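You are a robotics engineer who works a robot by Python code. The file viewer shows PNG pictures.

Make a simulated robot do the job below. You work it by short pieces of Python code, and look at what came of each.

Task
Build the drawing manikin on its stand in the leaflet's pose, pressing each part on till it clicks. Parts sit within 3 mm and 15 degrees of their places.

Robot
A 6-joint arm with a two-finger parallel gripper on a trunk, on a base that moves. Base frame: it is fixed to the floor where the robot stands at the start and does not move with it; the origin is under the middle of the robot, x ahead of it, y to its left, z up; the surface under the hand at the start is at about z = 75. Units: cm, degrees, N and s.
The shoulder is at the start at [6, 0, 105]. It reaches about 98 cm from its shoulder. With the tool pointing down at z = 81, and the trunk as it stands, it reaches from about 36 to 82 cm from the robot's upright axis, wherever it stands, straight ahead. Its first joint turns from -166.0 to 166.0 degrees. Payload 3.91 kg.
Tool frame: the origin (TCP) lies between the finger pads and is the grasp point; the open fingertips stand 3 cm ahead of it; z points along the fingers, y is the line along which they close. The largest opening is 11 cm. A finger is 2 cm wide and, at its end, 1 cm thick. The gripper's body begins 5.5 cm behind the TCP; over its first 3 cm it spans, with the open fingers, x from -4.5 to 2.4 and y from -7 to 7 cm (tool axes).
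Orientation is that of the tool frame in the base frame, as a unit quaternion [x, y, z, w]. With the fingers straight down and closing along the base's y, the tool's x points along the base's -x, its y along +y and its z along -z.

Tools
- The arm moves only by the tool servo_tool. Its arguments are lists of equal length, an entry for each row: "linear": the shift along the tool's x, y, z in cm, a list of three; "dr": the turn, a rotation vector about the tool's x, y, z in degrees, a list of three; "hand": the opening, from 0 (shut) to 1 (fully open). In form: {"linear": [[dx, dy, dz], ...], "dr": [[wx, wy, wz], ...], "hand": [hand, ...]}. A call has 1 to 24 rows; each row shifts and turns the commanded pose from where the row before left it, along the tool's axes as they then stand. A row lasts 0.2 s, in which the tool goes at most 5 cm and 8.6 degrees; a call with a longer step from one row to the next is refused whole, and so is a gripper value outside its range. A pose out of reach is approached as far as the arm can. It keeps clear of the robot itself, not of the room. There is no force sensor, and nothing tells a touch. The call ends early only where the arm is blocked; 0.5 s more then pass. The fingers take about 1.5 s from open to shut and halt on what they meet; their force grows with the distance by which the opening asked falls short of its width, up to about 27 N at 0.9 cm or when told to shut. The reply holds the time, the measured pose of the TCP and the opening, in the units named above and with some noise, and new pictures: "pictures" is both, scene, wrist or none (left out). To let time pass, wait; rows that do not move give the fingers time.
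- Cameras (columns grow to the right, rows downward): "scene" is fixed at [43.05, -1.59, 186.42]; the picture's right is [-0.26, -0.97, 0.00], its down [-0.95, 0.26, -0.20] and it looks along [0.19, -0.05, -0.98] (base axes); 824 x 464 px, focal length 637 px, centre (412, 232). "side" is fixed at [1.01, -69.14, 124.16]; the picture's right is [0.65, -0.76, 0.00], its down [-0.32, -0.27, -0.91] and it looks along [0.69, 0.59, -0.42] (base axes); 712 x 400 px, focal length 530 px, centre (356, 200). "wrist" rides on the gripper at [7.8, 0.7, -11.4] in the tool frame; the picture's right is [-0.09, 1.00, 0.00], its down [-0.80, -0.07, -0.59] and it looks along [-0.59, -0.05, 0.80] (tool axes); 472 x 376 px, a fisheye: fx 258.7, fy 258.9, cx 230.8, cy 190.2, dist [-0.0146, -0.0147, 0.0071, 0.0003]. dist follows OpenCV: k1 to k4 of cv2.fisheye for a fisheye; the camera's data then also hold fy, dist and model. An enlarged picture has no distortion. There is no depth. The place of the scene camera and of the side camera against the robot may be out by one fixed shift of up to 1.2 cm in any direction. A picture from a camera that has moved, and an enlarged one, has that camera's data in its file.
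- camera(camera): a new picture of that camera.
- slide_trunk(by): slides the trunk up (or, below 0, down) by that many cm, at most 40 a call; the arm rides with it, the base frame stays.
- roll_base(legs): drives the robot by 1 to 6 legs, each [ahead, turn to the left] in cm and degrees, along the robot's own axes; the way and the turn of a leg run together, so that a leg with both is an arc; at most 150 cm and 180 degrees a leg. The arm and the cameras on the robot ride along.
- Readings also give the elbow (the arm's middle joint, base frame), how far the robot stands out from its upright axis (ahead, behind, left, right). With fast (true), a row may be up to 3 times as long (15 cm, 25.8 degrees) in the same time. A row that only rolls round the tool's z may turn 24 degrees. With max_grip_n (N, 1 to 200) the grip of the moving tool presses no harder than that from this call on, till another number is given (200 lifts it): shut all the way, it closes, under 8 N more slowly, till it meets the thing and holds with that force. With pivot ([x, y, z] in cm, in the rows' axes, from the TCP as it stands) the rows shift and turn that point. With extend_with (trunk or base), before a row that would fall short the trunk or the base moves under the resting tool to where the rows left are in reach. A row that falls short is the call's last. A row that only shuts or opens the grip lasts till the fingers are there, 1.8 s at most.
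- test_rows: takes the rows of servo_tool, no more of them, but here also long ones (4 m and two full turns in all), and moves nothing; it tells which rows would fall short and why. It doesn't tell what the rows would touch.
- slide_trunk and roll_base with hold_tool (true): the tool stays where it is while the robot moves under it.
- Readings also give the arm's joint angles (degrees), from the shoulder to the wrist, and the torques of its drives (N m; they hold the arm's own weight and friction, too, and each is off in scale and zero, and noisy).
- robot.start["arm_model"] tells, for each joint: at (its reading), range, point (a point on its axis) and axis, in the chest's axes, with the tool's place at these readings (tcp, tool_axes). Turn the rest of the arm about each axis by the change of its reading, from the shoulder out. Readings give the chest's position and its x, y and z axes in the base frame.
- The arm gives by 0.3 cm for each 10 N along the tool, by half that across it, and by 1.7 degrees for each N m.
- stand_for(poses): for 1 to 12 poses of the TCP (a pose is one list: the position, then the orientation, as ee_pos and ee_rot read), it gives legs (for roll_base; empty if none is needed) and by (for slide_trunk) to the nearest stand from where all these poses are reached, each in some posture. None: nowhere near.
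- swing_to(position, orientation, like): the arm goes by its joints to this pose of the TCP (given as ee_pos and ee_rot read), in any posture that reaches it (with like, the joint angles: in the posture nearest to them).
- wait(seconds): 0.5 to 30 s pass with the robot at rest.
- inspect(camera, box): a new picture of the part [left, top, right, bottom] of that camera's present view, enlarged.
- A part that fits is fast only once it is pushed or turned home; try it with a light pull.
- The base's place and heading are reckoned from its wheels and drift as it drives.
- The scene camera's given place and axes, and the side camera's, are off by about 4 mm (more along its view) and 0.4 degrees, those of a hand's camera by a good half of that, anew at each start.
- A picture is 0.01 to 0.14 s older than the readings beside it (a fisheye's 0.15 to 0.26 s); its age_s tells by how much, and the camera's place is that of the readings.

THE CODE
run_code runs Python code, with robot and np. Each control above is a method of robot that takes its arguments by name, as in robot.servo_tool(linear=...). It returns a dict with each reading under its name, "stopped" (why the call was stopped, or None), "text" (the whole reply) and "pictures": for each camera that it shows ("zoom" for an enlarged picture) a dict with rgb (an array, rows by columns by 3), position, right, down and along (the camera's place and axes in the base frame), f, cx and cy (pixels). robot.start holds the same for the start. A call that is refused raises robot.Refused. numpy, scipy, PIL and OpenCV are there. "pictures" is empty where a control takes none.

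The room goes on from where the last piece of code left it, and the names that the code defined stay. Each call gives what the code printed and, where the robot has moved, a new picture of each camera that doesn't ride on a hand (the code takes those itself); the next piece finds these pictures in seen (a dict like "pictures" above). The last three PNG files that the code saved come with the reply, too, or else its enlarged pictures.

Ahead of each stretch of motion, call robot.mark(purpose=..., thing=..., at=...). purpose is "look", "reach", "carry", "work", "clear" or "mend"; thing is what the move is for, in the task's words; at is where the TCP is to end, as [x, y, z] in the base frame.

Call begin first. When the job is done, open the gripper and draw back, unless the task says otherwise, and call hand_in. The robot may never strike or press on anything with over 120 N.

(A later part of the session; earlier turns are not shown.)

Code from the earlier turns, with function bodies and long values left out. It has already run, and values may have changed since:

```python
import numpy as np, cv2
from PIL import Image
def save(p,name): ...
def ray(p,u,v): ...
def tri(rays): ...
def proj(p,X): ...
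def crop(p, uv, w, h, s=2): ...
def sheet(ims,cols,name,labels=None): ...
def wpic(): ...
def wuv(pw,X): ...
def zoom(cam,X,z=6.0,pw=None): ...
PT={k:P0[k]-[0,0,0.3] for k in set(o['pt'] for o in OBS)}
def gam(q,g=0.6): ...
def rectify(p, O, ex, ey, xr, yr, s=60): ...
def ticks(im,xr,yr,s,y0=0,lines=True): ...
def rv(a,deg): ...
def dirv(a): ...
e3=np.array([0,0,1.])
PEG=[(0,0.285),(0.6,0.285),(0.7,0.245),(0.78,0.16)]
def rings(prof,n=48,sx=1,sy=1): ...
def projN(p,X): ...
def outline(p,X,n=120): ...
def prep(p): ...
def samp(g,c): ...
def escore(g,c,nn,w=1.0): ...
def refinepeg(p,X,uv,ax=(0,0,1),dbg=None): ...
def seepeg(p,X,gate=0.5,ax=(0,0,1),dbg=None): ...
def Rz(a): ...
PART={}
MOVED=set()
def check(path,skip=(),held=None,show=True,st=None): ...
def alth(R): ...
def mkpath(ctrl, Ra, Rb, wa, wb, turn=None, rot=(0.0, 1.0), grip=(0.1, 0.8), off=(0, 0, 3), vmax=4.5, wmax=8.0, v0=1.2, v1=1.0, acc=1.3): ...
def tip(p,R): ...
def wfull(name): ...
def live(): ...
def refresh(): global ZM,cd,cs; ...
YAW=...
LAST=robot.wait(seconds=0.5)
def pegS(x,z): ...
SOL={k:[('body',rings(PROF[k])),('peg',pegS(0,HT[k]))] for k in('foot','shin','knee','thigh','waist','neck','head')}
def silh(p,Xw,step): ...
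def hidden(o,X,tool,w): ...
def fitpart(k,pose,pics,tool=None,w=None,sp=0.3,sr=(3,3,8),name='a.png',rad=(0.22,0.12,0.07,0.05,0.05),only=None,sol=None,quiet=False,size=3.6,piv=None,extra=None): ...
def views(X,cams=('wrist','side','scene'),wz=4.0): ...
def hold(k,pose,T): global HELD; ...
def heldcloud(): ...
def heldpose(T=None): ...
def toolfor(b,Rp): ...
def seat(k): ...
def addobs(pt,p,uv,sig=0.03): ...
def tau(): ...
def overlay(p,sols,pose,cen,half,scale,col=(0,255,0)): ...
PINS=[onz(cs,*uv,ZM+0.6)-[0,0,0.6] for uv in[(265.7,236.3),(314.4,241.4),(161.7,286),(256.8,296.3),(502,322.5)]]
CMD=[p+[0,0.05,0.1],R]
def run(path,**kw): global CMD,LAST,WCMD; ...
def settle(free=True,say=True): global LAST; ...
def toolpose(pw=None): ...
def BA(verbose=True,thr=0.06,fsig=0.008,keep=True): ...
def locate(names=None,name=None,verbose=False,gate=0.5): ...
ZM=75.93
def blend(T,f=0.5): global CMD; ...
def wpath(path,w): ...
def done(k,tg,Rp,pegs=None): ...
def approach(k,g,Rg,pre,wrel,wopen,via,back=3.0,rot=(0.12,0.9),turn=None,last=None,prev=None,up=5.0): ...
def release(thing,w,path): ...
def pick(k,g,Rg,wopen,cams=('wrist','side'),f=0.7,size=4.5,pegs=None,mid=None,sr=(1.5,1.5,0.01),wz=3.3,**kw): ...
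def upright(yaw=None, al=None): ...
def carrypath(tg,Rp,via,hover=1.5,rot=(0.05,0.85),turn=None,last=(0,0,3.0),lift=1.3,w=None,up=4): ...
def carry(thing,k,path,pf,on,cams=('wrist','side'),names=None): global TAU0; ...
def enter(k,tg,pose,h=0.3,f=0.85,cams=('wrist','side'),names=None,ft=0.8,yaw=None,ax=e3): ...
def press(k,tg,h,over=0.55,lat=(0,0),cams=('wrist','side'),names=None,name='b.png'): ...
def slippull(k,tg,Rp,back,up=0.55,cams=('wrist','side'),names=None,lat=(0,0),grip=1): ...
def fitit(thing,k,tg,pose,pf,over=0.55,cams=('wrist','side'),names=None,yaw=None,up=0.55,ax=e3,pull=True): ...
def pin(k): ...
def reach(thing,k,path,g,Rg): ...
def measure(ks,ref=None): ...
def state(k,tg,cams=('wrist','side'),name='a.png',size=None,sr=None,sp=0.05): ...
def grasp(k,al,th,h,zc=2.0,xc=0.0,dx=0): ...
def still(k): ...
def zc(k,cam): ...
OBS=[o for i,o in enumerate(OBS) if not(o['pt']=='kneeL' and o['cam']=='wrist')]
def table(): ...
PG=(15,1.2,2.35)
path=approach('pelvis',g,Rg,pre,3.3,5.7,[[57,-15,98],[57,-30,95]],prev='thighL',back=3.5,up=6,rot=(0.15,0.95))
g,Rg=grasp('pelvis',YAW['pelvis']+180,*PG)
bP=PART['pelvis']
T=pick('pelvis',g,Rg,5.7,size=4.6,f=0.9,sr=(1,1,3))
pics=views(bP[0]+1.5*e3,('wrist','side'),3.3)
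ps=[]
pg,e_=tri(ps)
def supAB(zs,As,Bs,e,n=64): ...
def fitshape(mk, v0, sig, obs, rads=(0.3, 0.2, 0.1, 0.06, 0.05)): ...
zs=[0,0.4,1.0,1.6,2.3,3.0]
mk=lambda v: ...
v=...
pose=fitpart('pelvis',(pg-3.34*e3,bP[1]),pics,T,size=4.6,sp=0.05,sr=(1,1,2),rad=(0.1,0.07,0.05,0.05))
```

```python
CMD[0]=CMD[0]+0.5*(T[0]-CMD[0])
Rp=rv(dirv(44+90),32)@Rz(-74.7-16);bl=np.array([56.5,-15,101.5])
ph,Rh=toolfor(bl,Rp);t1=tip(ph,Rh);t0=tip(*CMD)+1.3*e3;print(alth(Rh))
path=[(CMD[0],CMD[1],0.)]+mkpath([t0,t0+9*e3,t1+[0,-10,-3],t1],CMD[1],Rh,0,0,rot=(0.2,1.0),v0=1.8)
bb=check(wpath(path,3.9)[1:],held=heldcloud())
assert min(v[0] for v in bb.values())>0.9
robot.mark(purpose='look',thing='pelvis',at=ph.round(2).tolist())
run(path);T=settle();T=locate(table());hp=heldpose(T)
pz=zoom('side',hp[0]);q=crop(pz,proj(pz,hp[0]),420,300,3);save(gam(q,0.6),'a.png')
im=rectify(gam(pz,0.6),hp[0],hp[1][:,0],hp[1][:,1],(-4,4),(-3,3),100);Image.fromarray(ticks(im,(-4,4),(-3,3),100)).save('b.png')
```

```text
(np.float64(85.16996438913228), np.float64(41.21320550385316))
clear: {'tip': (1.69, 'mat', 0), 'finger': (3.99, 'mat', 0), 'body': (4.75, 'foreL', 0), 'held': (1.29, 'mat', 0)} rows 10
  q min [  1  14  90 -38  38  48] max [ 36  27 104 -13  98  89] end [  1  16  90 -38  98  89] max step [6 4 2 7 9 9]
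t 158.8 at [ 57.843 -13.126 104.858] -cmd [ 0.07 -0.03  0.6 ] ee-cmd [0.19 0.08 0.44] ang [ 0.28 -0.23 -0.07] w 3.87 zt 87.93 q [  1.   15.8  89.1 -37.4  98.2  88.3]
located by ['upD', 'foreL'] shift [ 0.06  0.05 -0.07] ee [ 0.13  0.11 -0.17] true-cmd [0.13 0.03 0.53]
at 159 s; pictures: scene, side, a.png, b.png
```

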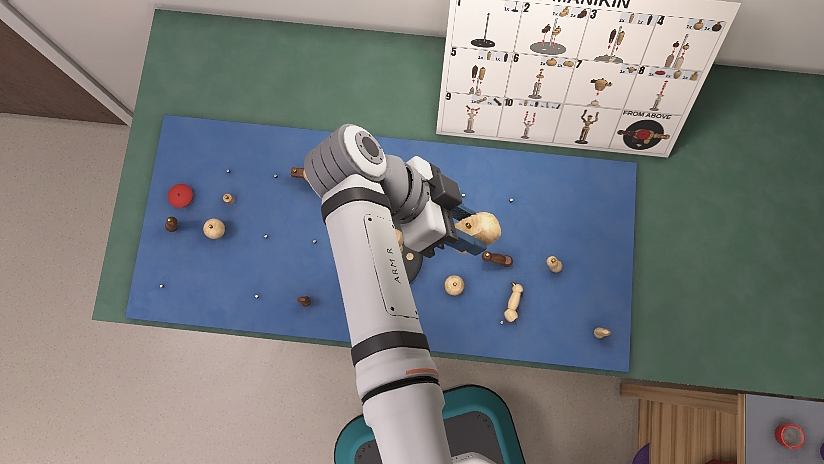

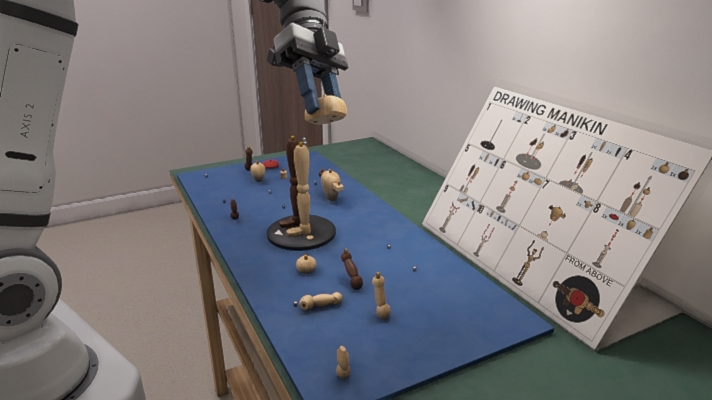

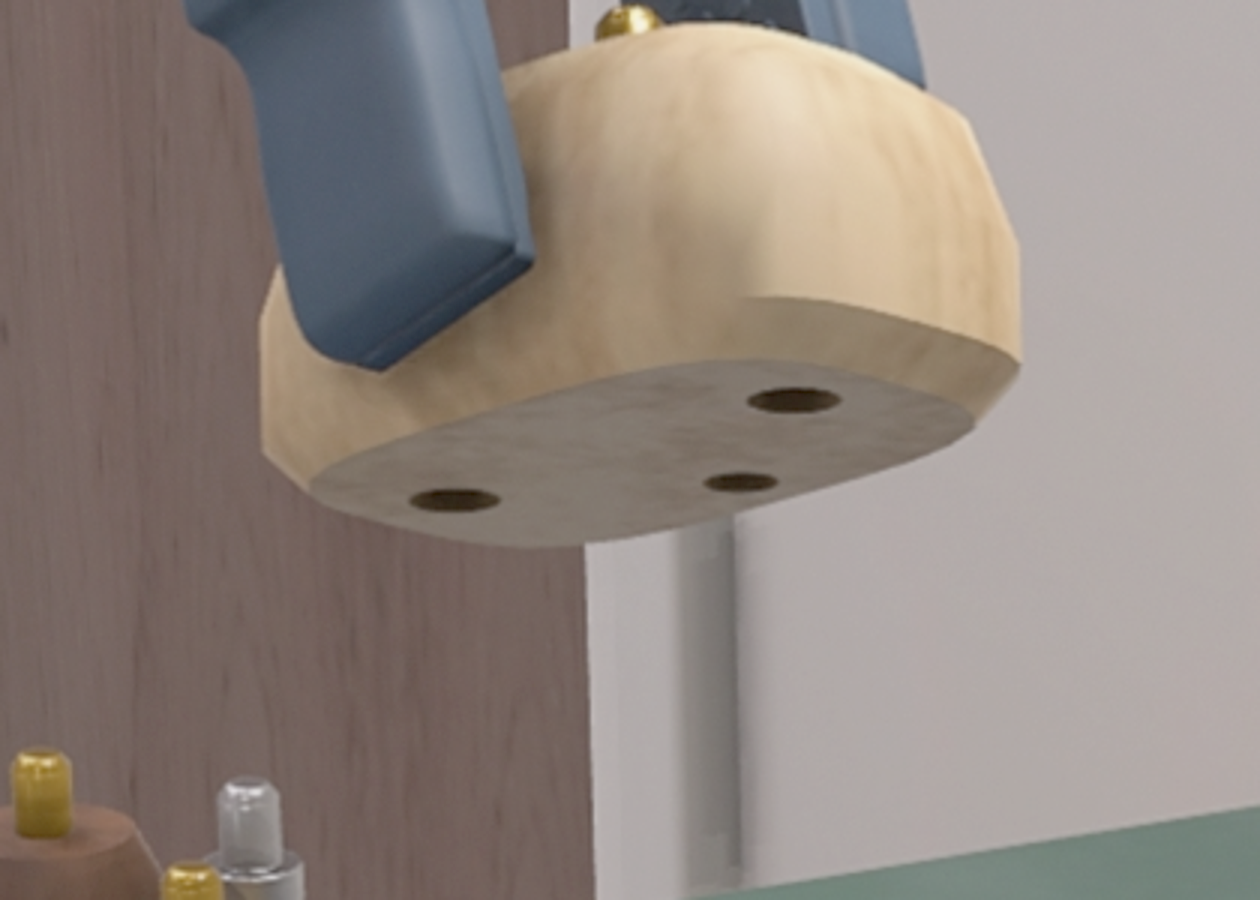

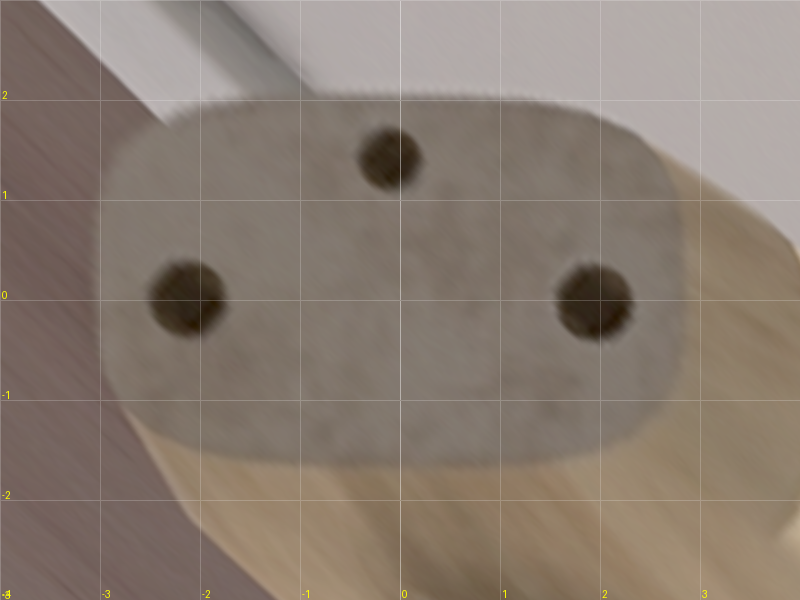

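```python
blend(T,0.8)
def pelvseat():
    m=(seat('thighL')+seat('thighD'))/2;v=PT['thighD']-PT['thighL'];a=np.degrees(np.arctan2(v[1],v[0]));return m+0.21*dirv(a-90),a
tg,FY=pelvseat();print(tg,FY);Rp=Rz(FY-180)
ph,Rh=toolfor(tg+1.6*e3,Rp);pf=toolfor(tg,Rp)[0];t1=tip(ph,Rh);t0=tip(*CMD)
path=mkpath([t0,t1+[-1.5,-3,4.5],t1+2*e3,t1],CMD[1],Rh,0,0,rot=(0.0,0.85));bb=check(wpath(path,3.9),held=heldcloud());print(alth(Rh))
assert min(v[0] for v in bb.values())>0.6
tg,pose=carry('pelvis','pelvis',path,pf,tg,names=table()+['thighL','thighD','kneeL','kneeD'][:0]);wfull('b.png')
```

```text
[62.078 -2.692 94.159] 68.47659103024488
clear: {'tip': (1.3, 'rod', 7), 'finger': (3.64, 'rod', 7), 'held': (0.86, 'rod', 7)} rows 7
  q min [ -3  14  87 -38  81  88] max [  1  16  91 -14  98 117] end [ -3  15  91 -14  81 117] max step [1 1 2 5 5 5]
(np.float64(69.18146764127003), np.float64(15.433996680872323))
t 161.1 at [62.183 -2.121 99.072] -cmd [-0.11 -0.05 -0.21] ee-cmd [ 0.15  0.01 -0.2 ] ang [-0.23  0.01  0.11] w 3.87 zt 87.93 q [ -3.5  15.1  91.4 -14.4  80.6 117.5]
located by ['foreL'] shift [0.12 0.01 0.03] ee [0.26 0.05 0.01] true-cmd [ 0.01 -0.03 -0.18]
hand says [ 0.01 -0.05  1.42] part says [-0.01 -0.12  1.35] tilt [0.1 0.6] yaw -111.2
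at 161 s; pictures: scene, side, a.png, b.png
```

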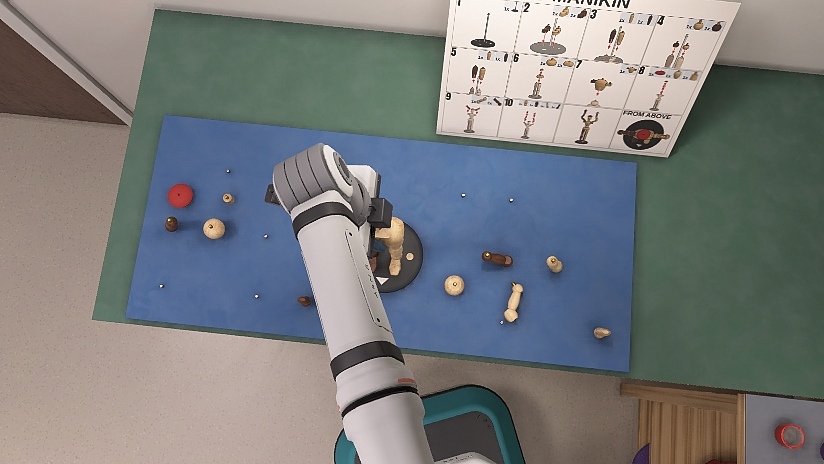

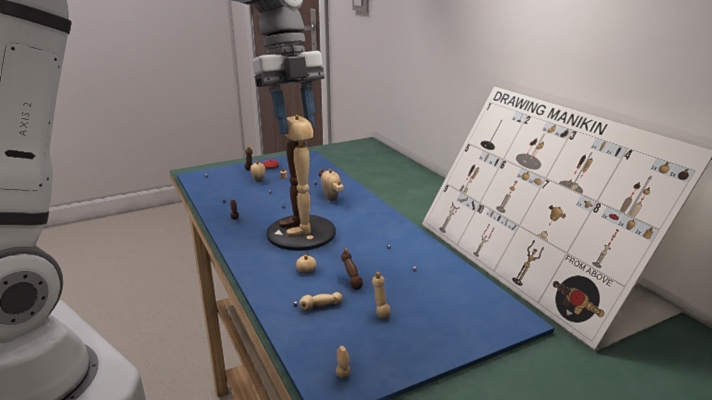

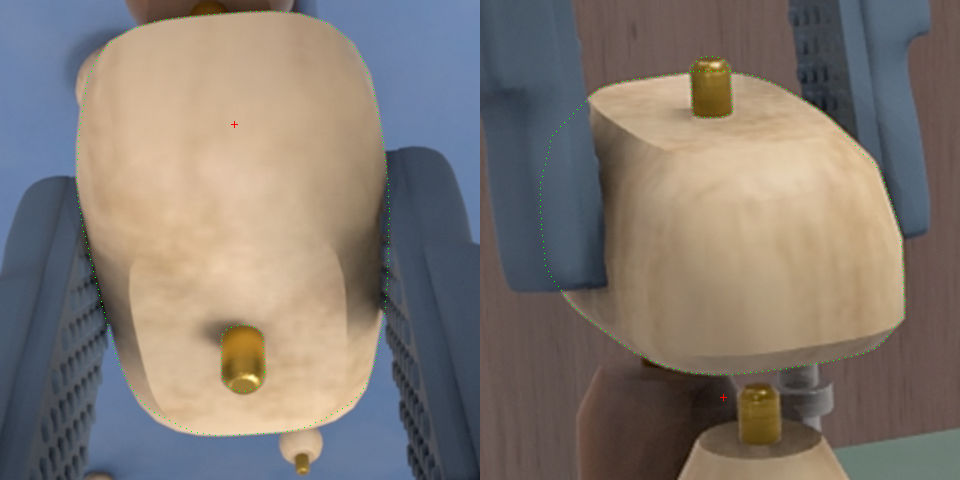

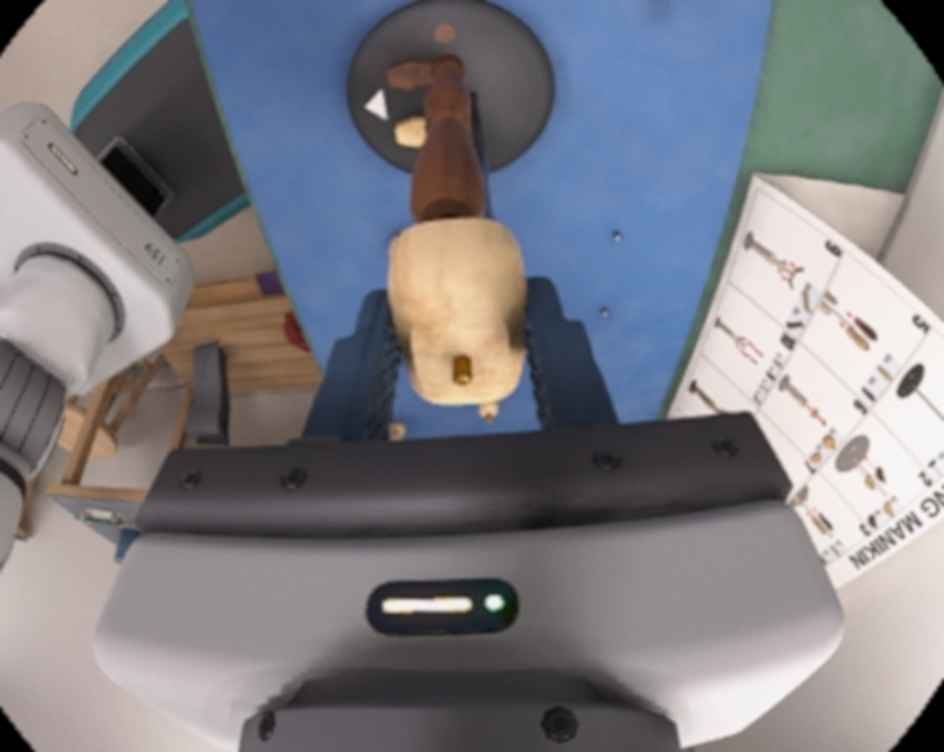

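```python
T=toolpose();hp=heldpose(T)
pics=views(hp[0]+1.0*e3,('side','scene'))
pose2=fitpart('pelvis',pose,pics,T,size=4.5,sp=0.15,sr=(0.5,0.5,0.7),rad=(0.15,0.08,0.05,0.05),extra=[seat('thighL'),seat('thighD')]);print(pose2[0]-tg)
```

```text
pelvis fit base [62.05  -2.818 95.495] shift [-0.019 -0.004 -0.009] turn [-0.   0.1 -0. ] tilt [0.2 0.7] yaw -111.2 sd [0.02 0.01 0.01] [0.3 0.4 0.5] med|e| 0.008
[-0.028 -0.126  1.337]
at 161 s; pictures: a.png
```

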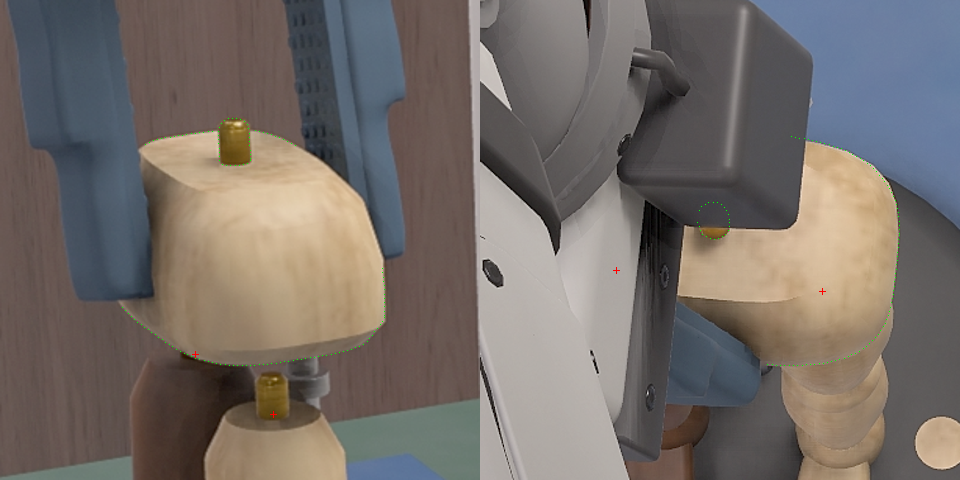

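```python
state.__defaults__=(('wrist','side'),'a.png',None,None,0.1)
pose=enter('pelvis',tg,pose2,cams=('side','scene'),names=table(),yaw=FY-180,f=0.95)
```

```text
in hand [0.249 0.033 3.675]
t 162.4 at [62.283 -1.992 98.018] -cmd [-0.03 -0.   -0.23] ee-cmd [ 0.17 -0.02 -0.15] ang [-0.18  0.16 -0.23] w 3.87 zt 87.93 q [ -3.4  15.4  92.5 -13.9  79.1 118.2]
located by ['foreL'] shift [ 0.15 -0.05  0.07] ee [ 0.21 -0.02  0.08] true-cmd [ 0.12 -0.05 -0.16]
F [-0.1 -0.2 -0.7]
hand says [ 0.1  -0.02  0.32] part says [0.02 0.02 0.27] tilt [0.2 0.2] yaw -111.7
at 162 s; pictures: scene, side, a.png
```

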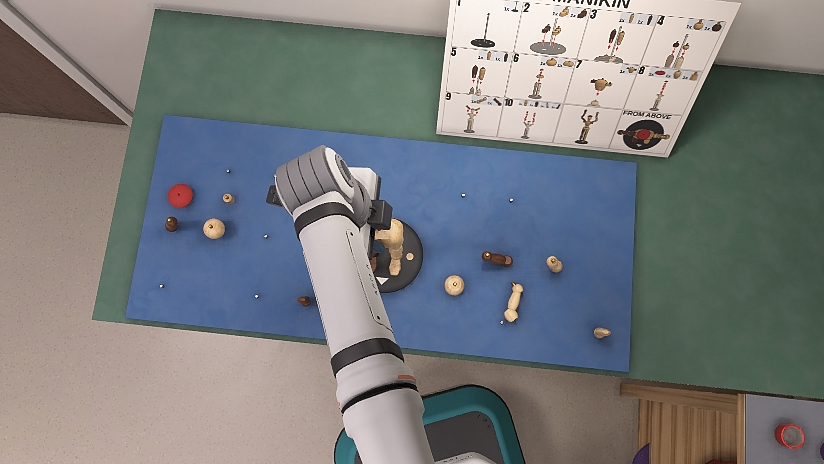

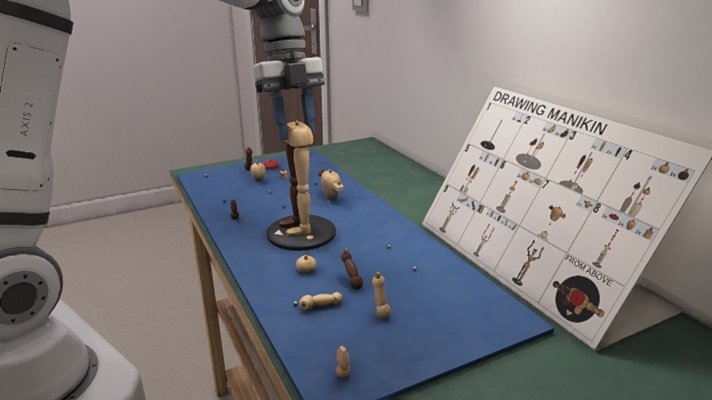

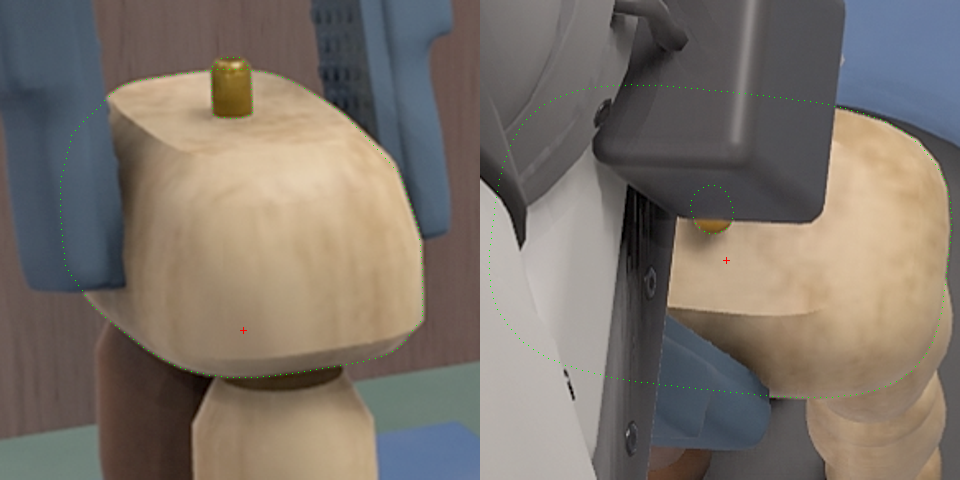

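```python
robot.mark(purpose='work',thing='pelvis',at=pf.round(2).tolist())
hold('pelvis',pose,toolpose())
pose,F=press('pelvis',tg,0.27,0.85,cams=('side','scene'),names=table())
if abs(pose[0][2]-tg[2])<0.08 and F[2]>9: pose=slippull('pelvis',tg,pose[1],0.75,0.55,('side','scene'),table())
```

```text
in hand [ 0.271 -0.052  3.716]
t 163.9 at [62.222 -1.97  97.949] -cmd [-0.09  0.02  0.82] ee-cmd [ 0.14 -0.03  0.49] ang [-0.46 -0.04 -0.18] w 3.87 zt 88.06 q [ -3.4  15.6  92.7 -14.1  78.7 118.4]
located by ['foreL'] shift [ 0.13 -0.05 -0.13] ee [ 0.24 -0.05 -0.33] true-cmd [ 0.04 -0.03  0.69]
pressed F [-3.6 -0.1 14.3]
hand says [-0.05  0.02  0.01] part says [-0.01  0.01  0.05] tilt [-0.1 -0.1] yaw -111.4
t 166.2 at [62.251 -2.1   98.184] -cmd [-0.06 -0.11 -0.25] ee-cmd [ 0.06  0.   -0.25] ang [ 0.19  0.52 -0.26] w 3.96 zt 88.09 q [ -3.2  15.6  92.  -13.4  79.7 117.8]
located by ['foreL'] shift [0.13 0.03 0.01] ee [ 0.13  0.11 -0.  ] true-cmd [ 0.07 -0.08 -0.24]
pull F [-2.9  0.8 -0.6] hand says [-0.05  0.01  0.37]
part says [-0.01  0.01  0.06] tilt [-0.  -0.2] yaw -111.3
at 166 s; pictures: scene, side, b.png, a.png
```

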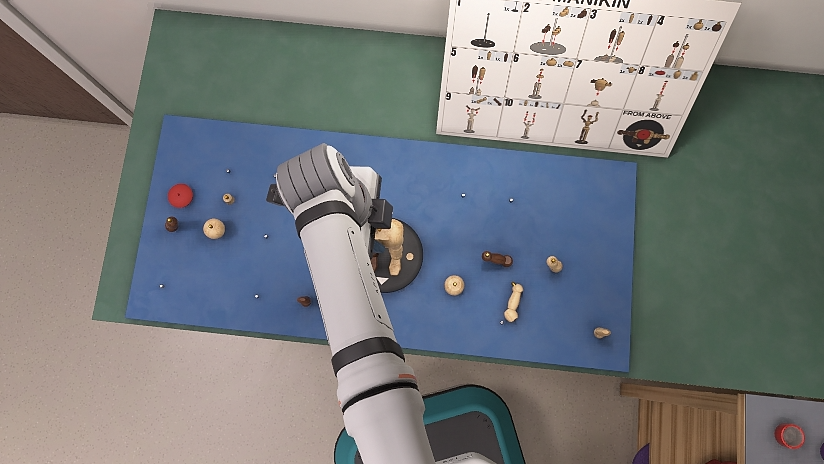

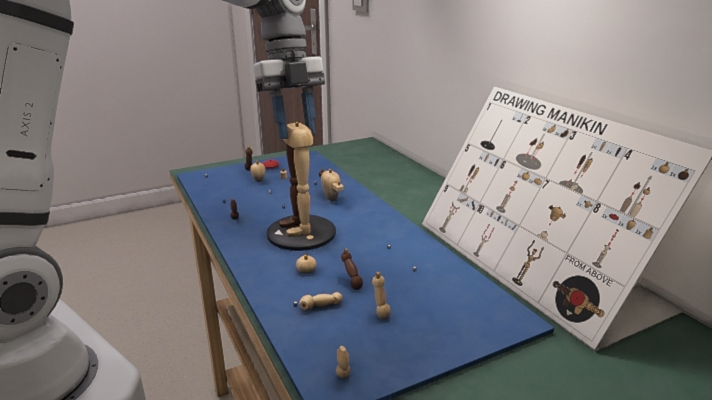

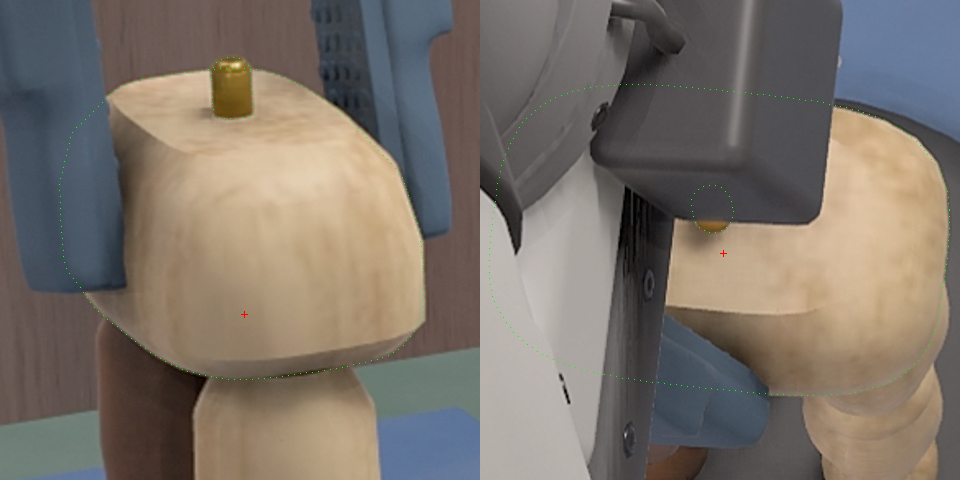

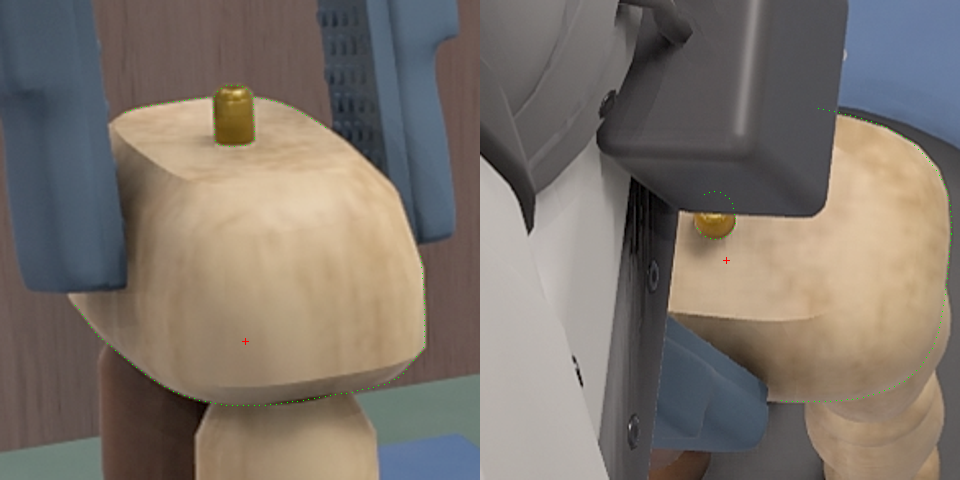

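```python
done('pelvis',pose[0],Rz(FY-180))
_seepeg=seepeg
def seepin(p,X,gate=0.3,dbg=None):
    dd=(X-p['position'])@p['along'];uv=proj(p,X);H,W=p['rgb'].shape[:2]
    if dd<2: return None
    s=p['f']/dd
    if not(0.8*s<uv[0]<W-0.8*s and 0.8*s<uv[1]<H-0.8*s): return None
    c,nn=outline(p,X+rings(PEG)-[0,0,0.34],50);g=prep(p);w=max(1.0,0.03*s);G=np.arange(-gate,gate+0.01,0.05)
    best=max((escore(g,c+np.array([a,b])*s,nn,w),a,b) for a in G for b in G);off=np.array(best[1:])*s
    out=samp(g,c+off+0.18*s*nn);ins=samp(g,(c-c.mean(0))*0.55+c.mean(0)+off);bl=lambda a:(a[:,2]-a[:,0])/a.sum(1)
    if np.mean(bl(out)>0.07)<0.9 or np.mean(bl(ins))>np.mean(bl(out))-0.04 or np.std(bl(out))>0.03: return None
    u,sco=refinepeg(p,X,uv+off,dbg=dbg)
    return u,(u-uv)/s,np.zeros(2),sco,dd
def look(names,cam='wrist',name='a.png',gate=0.5,sig=None,add=True,quiet=False):
    pw=wpic() if cam=='wrist' else None;dbg=[];lab=[];out={};T=toolpose(pw) if cam=='wrist' else None
    for k in names:
        X=PT[k]
        if cam=='wrist':
            uv=wuv(pw,X)
            if not(8<uv[0]<464 and 8<uv[1]<222): continue
            pts_=X+np.array([[0.3,0,0.4],[-0.3,0,0.4],[0,0.3,0.4],[0,-0.3,0.4],[0.3,0,-0.3],[-0.3,0,-0.3],[0,0.3,-0.3],[0,-0.3,-0.3]])
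            if hidden(pw['position'],pts_,T,LAST['gripper_width']).any(): continue
        p=zoom(cam,X,pw=pw);r=seepin(p,X,dbg=dbg) if k.startswith('pin') else seepeg(p,X,gate,dbg=dbg)
        if r is None: continue
        lab.append(k);out[k]=(p,r[0])
        if not quiet: print(k,cam,'d=%.0f'%r[4],'off',r[1],round(r[3],2))
        if add: addobs(k,p,r[0],sig or ((0.015+0.0005*r[4] if cam=='wrist' else 0.02)*(1.4 if k.startswith('pin') else 1)))
    if dbg and name: sheet(dbg,min(8,len(dbg)),name,lab)
    return out
def addpins():
    new=[]
    for i,b in enumerate(PINS):
        k='pin%d'%i
        if k not in PT: PT[k]=np.array([b[0],b[1],ZM+0.34])
        have=set(o['cam'] for o in OBS if o['pt']==k)
        for cam in('scene','side'):
            if cam not in have: look([k],cam,name=None,quiet=True)
        if not {'scene','side'}<=set(o['cam'] for o in OBS if o['pt']==k): new.append(k)
    return new
def table(): 
    return [n for n in live() if (n.startswith('pin') and len(set(o['cam'] for o in OBS if o['pt']==n))>=2) or (n in('shL','shD') and 'chest' not in MOVED) or (n in PART and n not in MOVED)]
print('lacking',addpins());E=BA();print({k:PT[k].round(2).tolist() for k in table() if k.startswith('pin')})
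look([k for k in table() if k.startswith('pin')],'side',add=False,name='b.png',quiet=True);look([k for k in table() if k.startswith('pin')],add=False)
WG=(20,1.1,2.35,0.15)
g,Rg=grasp('waist',118,*WG);pre=g+3.2*e3
path=approach('waist',g,Rg,pre,4.8,4.7,[[56,-6,103],[53,-12,95]],prev='pelvis',back=5,up=6,rot=(0.15,0.85))
```

```text
lacking ['pin1', 'pin5', 'pin7', 'pin9']
scene [ 0.274 -0.516 -0.95 ] [0.083 0.146 0.314] rms 0.011
side [ 0.471 -0.156  0.013] [ 0.08  -0.279 -0.003] rms 0.008
wrist [ 0.056  0.014 -0.639] [-0.17  -0.109  0.084] rms 0.013
fing [0.96  2.959 0.086 0.051 0.037] fs% [ 0.117 -0.065  0.119] cost 94.4 pegL [61.196 -4.479 77.669] noise rms [0.05 0.06 0.06]
  res 246 pelvis#30 wrist [0.026 0.069]
{'pin0': [70.56, 16.5, 76.26], 'pin2': [66.87, 35.7, 76.23], 'pin3': [60.78, 20.36, 76.27], 'pin4': [45.42, -18.61, 76.21], 'pin6': [68.5, -18.61, 76.24], 'pin8': [65.4, -26.5, 76.23]}
pin6 wrist d=38 off [-0.008  0.063] 0.32
pin8 wrist d=44 off [-0.013  0.079] 0.33
clear: {'tip': (0.94, 'rod', 0), 'finger': (2.96, 'rod', 0), 'body': (3.37, 'thighL', 10), 'body2': (3.42, 'thighL', 12)} rows 12
  q min [ -4  -1  89 -31  32  71] max [  9  15 131 -13  85 118] end [  9   8 131 -31  32  78] max step [2 5 6 3 8 8]
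  from pelvis {'tip': 0.21, 'finger': 1.02, 'body': 2.53, 'body2': 2.97}
clear: {'tip': (0.2, 'mat', 2), 'finger': (1.33, 'waist', 2), 'body': (3.52, 'thighL', 0), 'body2': (3.42, 'thighL', 1), 'wrist': (3.94, 'pelvis', 2)} rows 2
  q min [  9   8 131 -36  28  78] max [  9  12 133 -31  32  84] end [  9  12 133 -36  28  84] max step [0 2 1 3 2 3]
at 166 s; pictures: b.png, a.png
```

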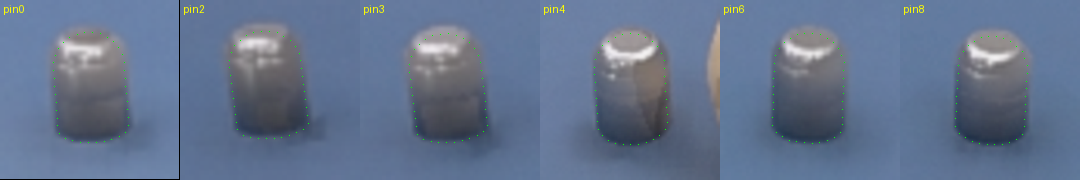

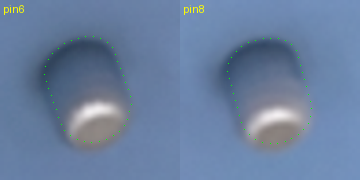

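```python
PIN=[(0,0.305),(0.66,0.305),(0.78,0.26),(0.85,0.18)]
_seepin=seepin
def seepin(p,X,gate=0.3,dbg=None):
    global PEG
    keep=PEG;PEG=PIN
    try: return _seepin(p,X,gate,dbg)
    finally: PEG=keep
OBS=[o for o in OBS if not o['pt'].startswith('pin')];addpins();BA(False);refresh()
g,Rg=grasp('waist',118,*WG);pre=g+3.2*e3
path=approach('waist',g,Rg,pre,5.0,4.7,[[56,-6,103],[52.5,-12.5,95]],prev='pelvis',back=5,up=6,rot=(0.15,0.85))
release('pelvis',5.0,path);T=reach('waist ball','waist',path,g,Rg);measure(['pelvis']);print(addpins())
assert still('waist')
PINS.append(pin('waist'));g,Rg=grasp('waist',118,*WG);T=pick('waist',g,Rg,4.7,size=3.0,f=0.9,wz=4)
tg=seat('pelvis');Rp=upright(al=125)
path,pf,m=carrypath(tg,Rp,[[53,-12,98],[58,-6,104]],last=(-0.5,-0.5,2.5),up=10,hover=1.5,rot=(0.1,0.9))
```

```text
clear: {'tip': (1.03, 'rod', 0), 'finger': (2.99, 'rod', 0), 'body': (3.43, 'thighL', 11), 'body2': (3.42, 'thighL', 12)} rows 12
  q min [ -4  -1  89 -31  32  70] max [  9  15 131 -13  85 118] end [  9   8 131 -31  32  78] max step [2 5 6 3 8 8]
  from pelvis {'tip': 0.31, 'finger': 1.1, 'body': 2.75}
clear: {'tip': (0.21, 'mat', 2), 'finger': (1.33, 'waist', 2), 'body': (3.52, 'thighL', 0), 'body2': (3.42, 'thighL', 1), 'wrist': (3.94, 'pelvis', 2)} rows 2
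  q min [  9   8 131 -36  28  78] max [  9  12 133 -31  32  84] end [  9  12 133 -36  28  84] max step [0 2 1 3 2 3]
t 170.1 at [ 53.353 -11.997  82.641] -cmd [0.12 0.02 0.14] ee-cmd [0.29 0.02 0.17] ang [-0.36  0.07 -0.49] w 4.7 zt 88.09 q [  8.8   8.2 130.3 -31.   33.1  78.6]
located by ['pin4', 'pin6'] shift [ 0.05  0.01 -0.  ] ee [ 0.17 -0.    0.03] true-cmd [0.17 0.03 0.14]
pelvis views 2 from stand [-0.   -0.15 19.88]
['pin7', 'pin9']
wrist sees waist [0.01 0.01]
t 172.3 at [ 52.9   -12.073  79.125] -cmd [-0.33 -0.06 -0.17] ee-cmd [-0.1   0.04 -0.15] ang [ 0.06 -0.06  0.56] w 3.27 zt 88.09 q [  9.4  11.7 133.  -35.8  27.2  83.2]
located by ['pin4'] shift [0.12 0.03 0.04] ee [0.23 0.09 0.02] true-cmd [-0.22 -0.03 -0.13]
waist fit base [ 53.397 -12.645  75.899] shift [-0.146 -0.042 -0.039] turn [-0.  -0.2 -0. ] tilt [-0.2  0. ] yaw 0.0 sd [0.02 0.02 0.02] [0.9 0.8 0. ] med|e| 0.013
in hand [0.447 0.043 3.312]
clear: {'tip': (1.51, 'mat', 0), 'finger': (3.58, 'pins', 0), 'body': (3.06, 'pelvis', 3), 'body2': (3.04, 'pelvis', 2), 'wrist': (4.38, 'pelvis', 0), 'held': (1.06, 'pins', 0)} rows 10
  q min [ -5  -5 100 -34  30  59] max [  9  10 132 -18  69  81] end [ -5   5 101 -19  65  66] max step [4 4 6 4 6 6]
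clear: {'tip': (0.12, 'pelvis', 1), 'finger': (2.34, 'pelvis', 0)} rows 1
  q min [ -5   5 103 -19  63  67] max [ -5   5 103 -19  63  67] end [ -5   5 103 -19  63  67] max step [0 0 0 0 0 0]
  lean [125.   19.8]
at 172 s; pictures: scene, side, a.png
```

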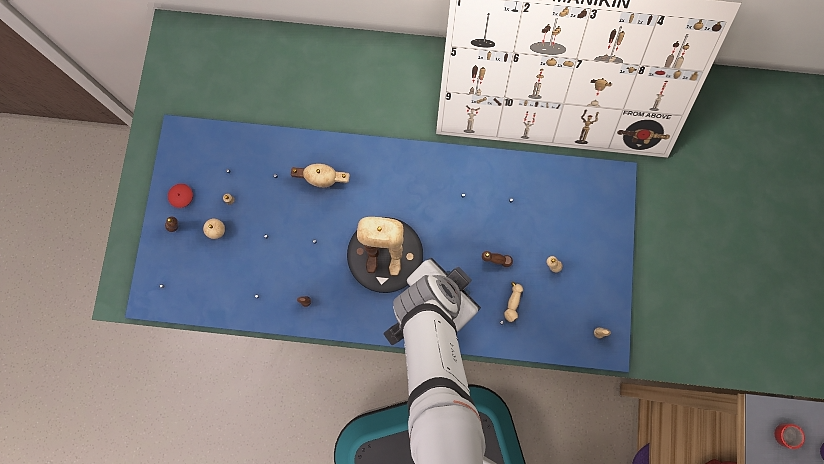

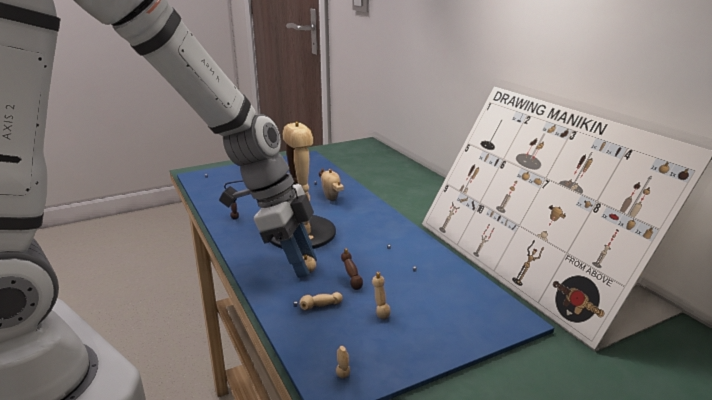

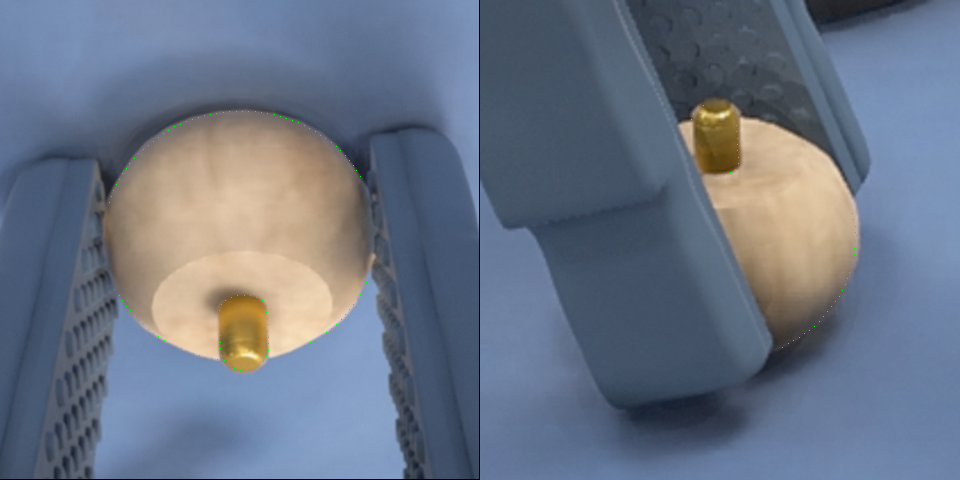

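```python
CMD[0]=CMD[0]+0.4*(T[0]-CMD[0])
for al in(75,90):
    Rp=upright(al=al);path,pf,m=carrypath(tg,Rp,[[53,-12.5,98],[58,-6,104]],last=(-0.5,-0.5,2.5),up=10,hover=1.5,rot=(0.3,0.95))
Rp=upright(al=80);path,pf,m=carrypath(tg,Rp,[[53,-12.5,98],[58,-6,104]],last=(-0.5,-0.5,2.5),up=10,hover=1.5,rot=(0.3,0.95))
assert m>0.7
tg,pose=carry('waist ball','waist',path,pf,'pelvis',names=table())
```

```text
clear: {'tip': (1.45, 'mat', 0), 'finger': (3.52, 'pins', 0), 'body': (3.1, 'pelvis', 3), 'body2': (3.12, 'pelvis', 2), 'wrist': (4.44, 'pelvis', 0), 'held': (1.05, 'pins', 0)} rows 11
  q min [ -5  -2  88 -34  29  68] max [  9  14 132 -19  87 113] end [ -5  14  89 -19  84 113] max step [3 5 7 4 8 9]
clear: {'tip': (0.16, 'pelvis', 0), 'finger': (2.35, 'pelvis', 0)} rows 1
  q min [ -5  14  91 -19  82 114] max [ -5  14  91 -19  82 114] end [ -5  14  91 -19  82 114] max step [0 0 0 0 0 0]
  lean [75.  19.8]
clear: {'tip': (1.45, 'mat', 0), 'finger': (3.52, 'pins', 0), 'body': (3.1, 'pelvis', 3), 'body2': (3.12, 'pelvis', 2), 'wrist': (4.44, 'pelvis', 0), 'held': (1.05, 'pins', 0)} rows 10
  q min [ -6  -3  92 -34  29  68] max [  9  11 132 -20  81 100] end [ -6  11  93 -20  79 100] max step [4 5 8 4 9 8]
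clear: {'tip': (0.14, 'pelvis', 0), 'finger': (2.34, 'pelvis', 0)} rows 1
  q min [ -6  12  95 -20  77 101] max [ -6  12  95 -20  77 101] end [ -6  12  95 -20  77 101] max step [0 0 0 0 0 0]
  lean [90.  19.8]
clear: {'tip': (1.45, 'mat', 0), 'finger': (3.52, 'pins', 0), 'body': (3.09, 'pelvis', 3), 'body2': (3.12, 'pelvis', 2), 'wrist': (4.44, 'pelvis', 0), 'held': (1.05, 'pins', 0)} rows 10
  q min [ -6  -2  89 -34  29  67] max [  9  13 132 -19  85 109] end [ -6  13  90 -19  83 109] max step [4 5 8 4 9 9]
clear: {'tip': (0.16, 'pelvis', 0), 'finger': (2.34, 'pelvis', 0)} rows 1
  q min [ -6  13  92 -19  80 110] max [ -6  13  92 -19  80 110] end [ -6  13  92 -19  80 110] max step [0 0 0 0 0 0]
  lean [80.  19.8]
t 175.5 at [ 62.022  -2.031 101.772] -cmd [-0.13 -0.05 -0.21] ee-cmd [ 0.02  0.05 -0.08] ang [0.26 0.01 0.4 ] w 3.27 zt 88.09 q [ -5.6  13.4  90.1 -19.   82.4 108.7]
located by ['foreL', 'pin4', 'pin6', 'pin8'] shift [0.16 0.05 0.07] ee [0.15 0.1  0.13] true-cmd [ 0.03  0.   -0.14]
hand says [0.04 0.02 1.36] part says [0.04 0.04 1.38] tilt [-0.1 -0.2] yaw -38.2
at 175 s; pictures: scene, side, a.png
```

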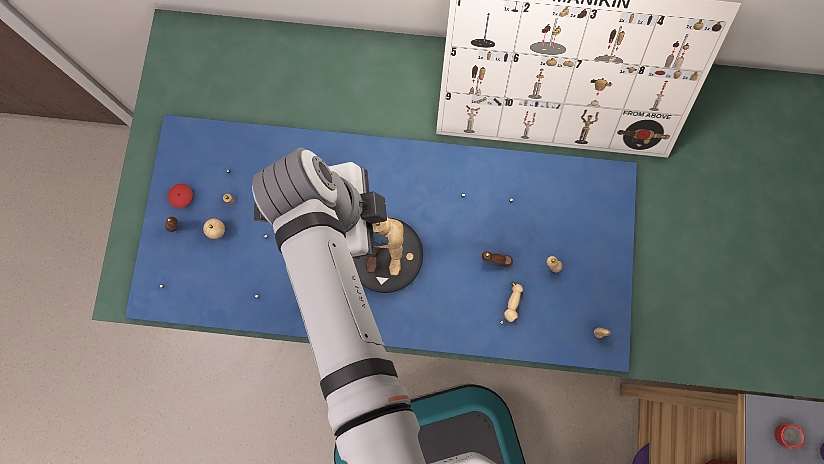

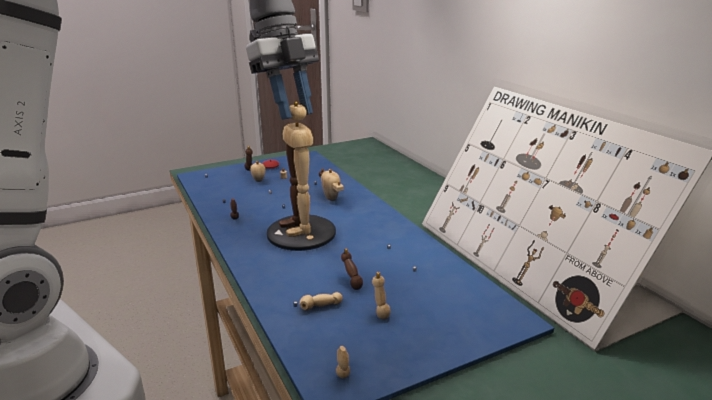

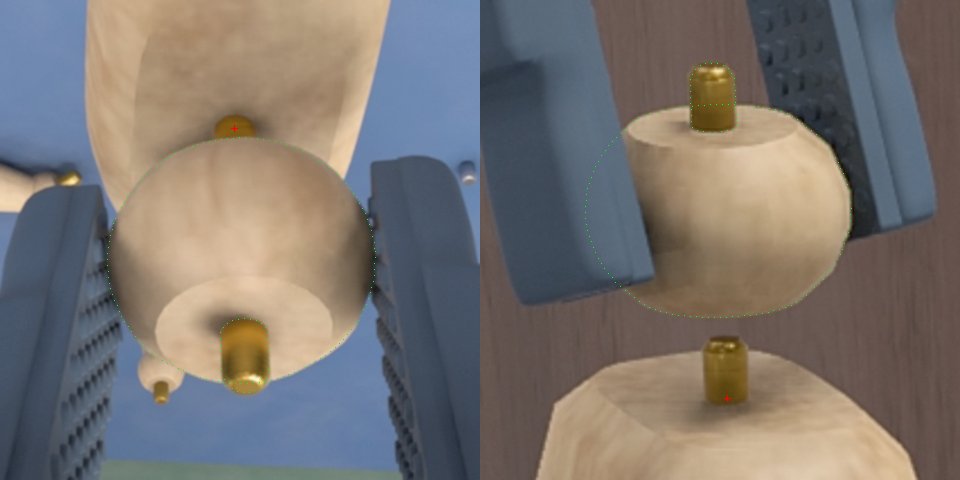

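```python
pose=fitit('waist ball','waist',tg,pose,pf,over=0.6,names=table(),up=0.5)
```

```text
in hand [0.462 0.045 3.284]
t 176.9 at [ 62.044  -2.112 100.759] -cmd [-0.08 -0.11 -0.13] ee-cmd [ 0.16  0.01 -0.15] ang [ 0.35 -0.29  0.55] w 3.27 zt 88.09 q [ -5.6  13.4  91.8 -19.2  80.6 109.3]
located by ['foreL', 'pin4', 'pin6', 'pin8'] shift [ 0.02  0.11 -0.02] ee [ 0.24  0.12 -0.02] true-cmd [-0.06 -0.   -0.15]
F [ 2.5 -1.1  0.3]
hand says [-0.06  0.01  0.29] part says [-0.06 -0.    0.27] tilt [-0.3 -0.2] yaw -38.0
t 178.1 at [ 62.121  -2.025 100.499] -cmd [-0.03 -0.02  0.48] ee-cmd [0.24 0.03 0.37] ang [ 0.14 -0.54  0.4 ] w 3.27 zt 87.86 q [ -5.7  13.4  92.3 -19.5  79.9 109.9]
located by ['foreL', 'pin4', 'pin6'] shift [ 0.06  0.03 -0.02] ee [ 0.27  0.06 -0.11] true-cmd [0.02 0.01 0.46]
pressed F [ 6.3 -2.5  9.7]
hand says [0.06 0.01 0.02] part says [ 0.06 -0.01  0.02] tilt [-0.3  0.5] yaw -38.2
t 180.7 at [ 62.129  -2.058 100.878] -cmd [-0.07 -0.06 -0.14] ee-cmd [ 0.07  0.04 -0.24] ang [0.33 0.25 0.4 ] w 3.37 zt 88.0 q [ -5.5  13.7  91.3 -19.2  81.2 109.2]
located by ['foreL', 'pin4', 'pin6', 'pin8'] shift [ 0.04  0.01 -0.01] ee [ 0.14  0.1  -0.1 ] true-cmd [-0.04 -0.04 -0.15]
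pull F [-0.1 -0.2 -1.4] hand says [ 0.01 -0.04  0.41]
part says [ 0.01 -0.04  0.03] tilt [-0.1  0.5] yaw -38.2
at 181 s; pictures: scene, side, b.png, a.png
```

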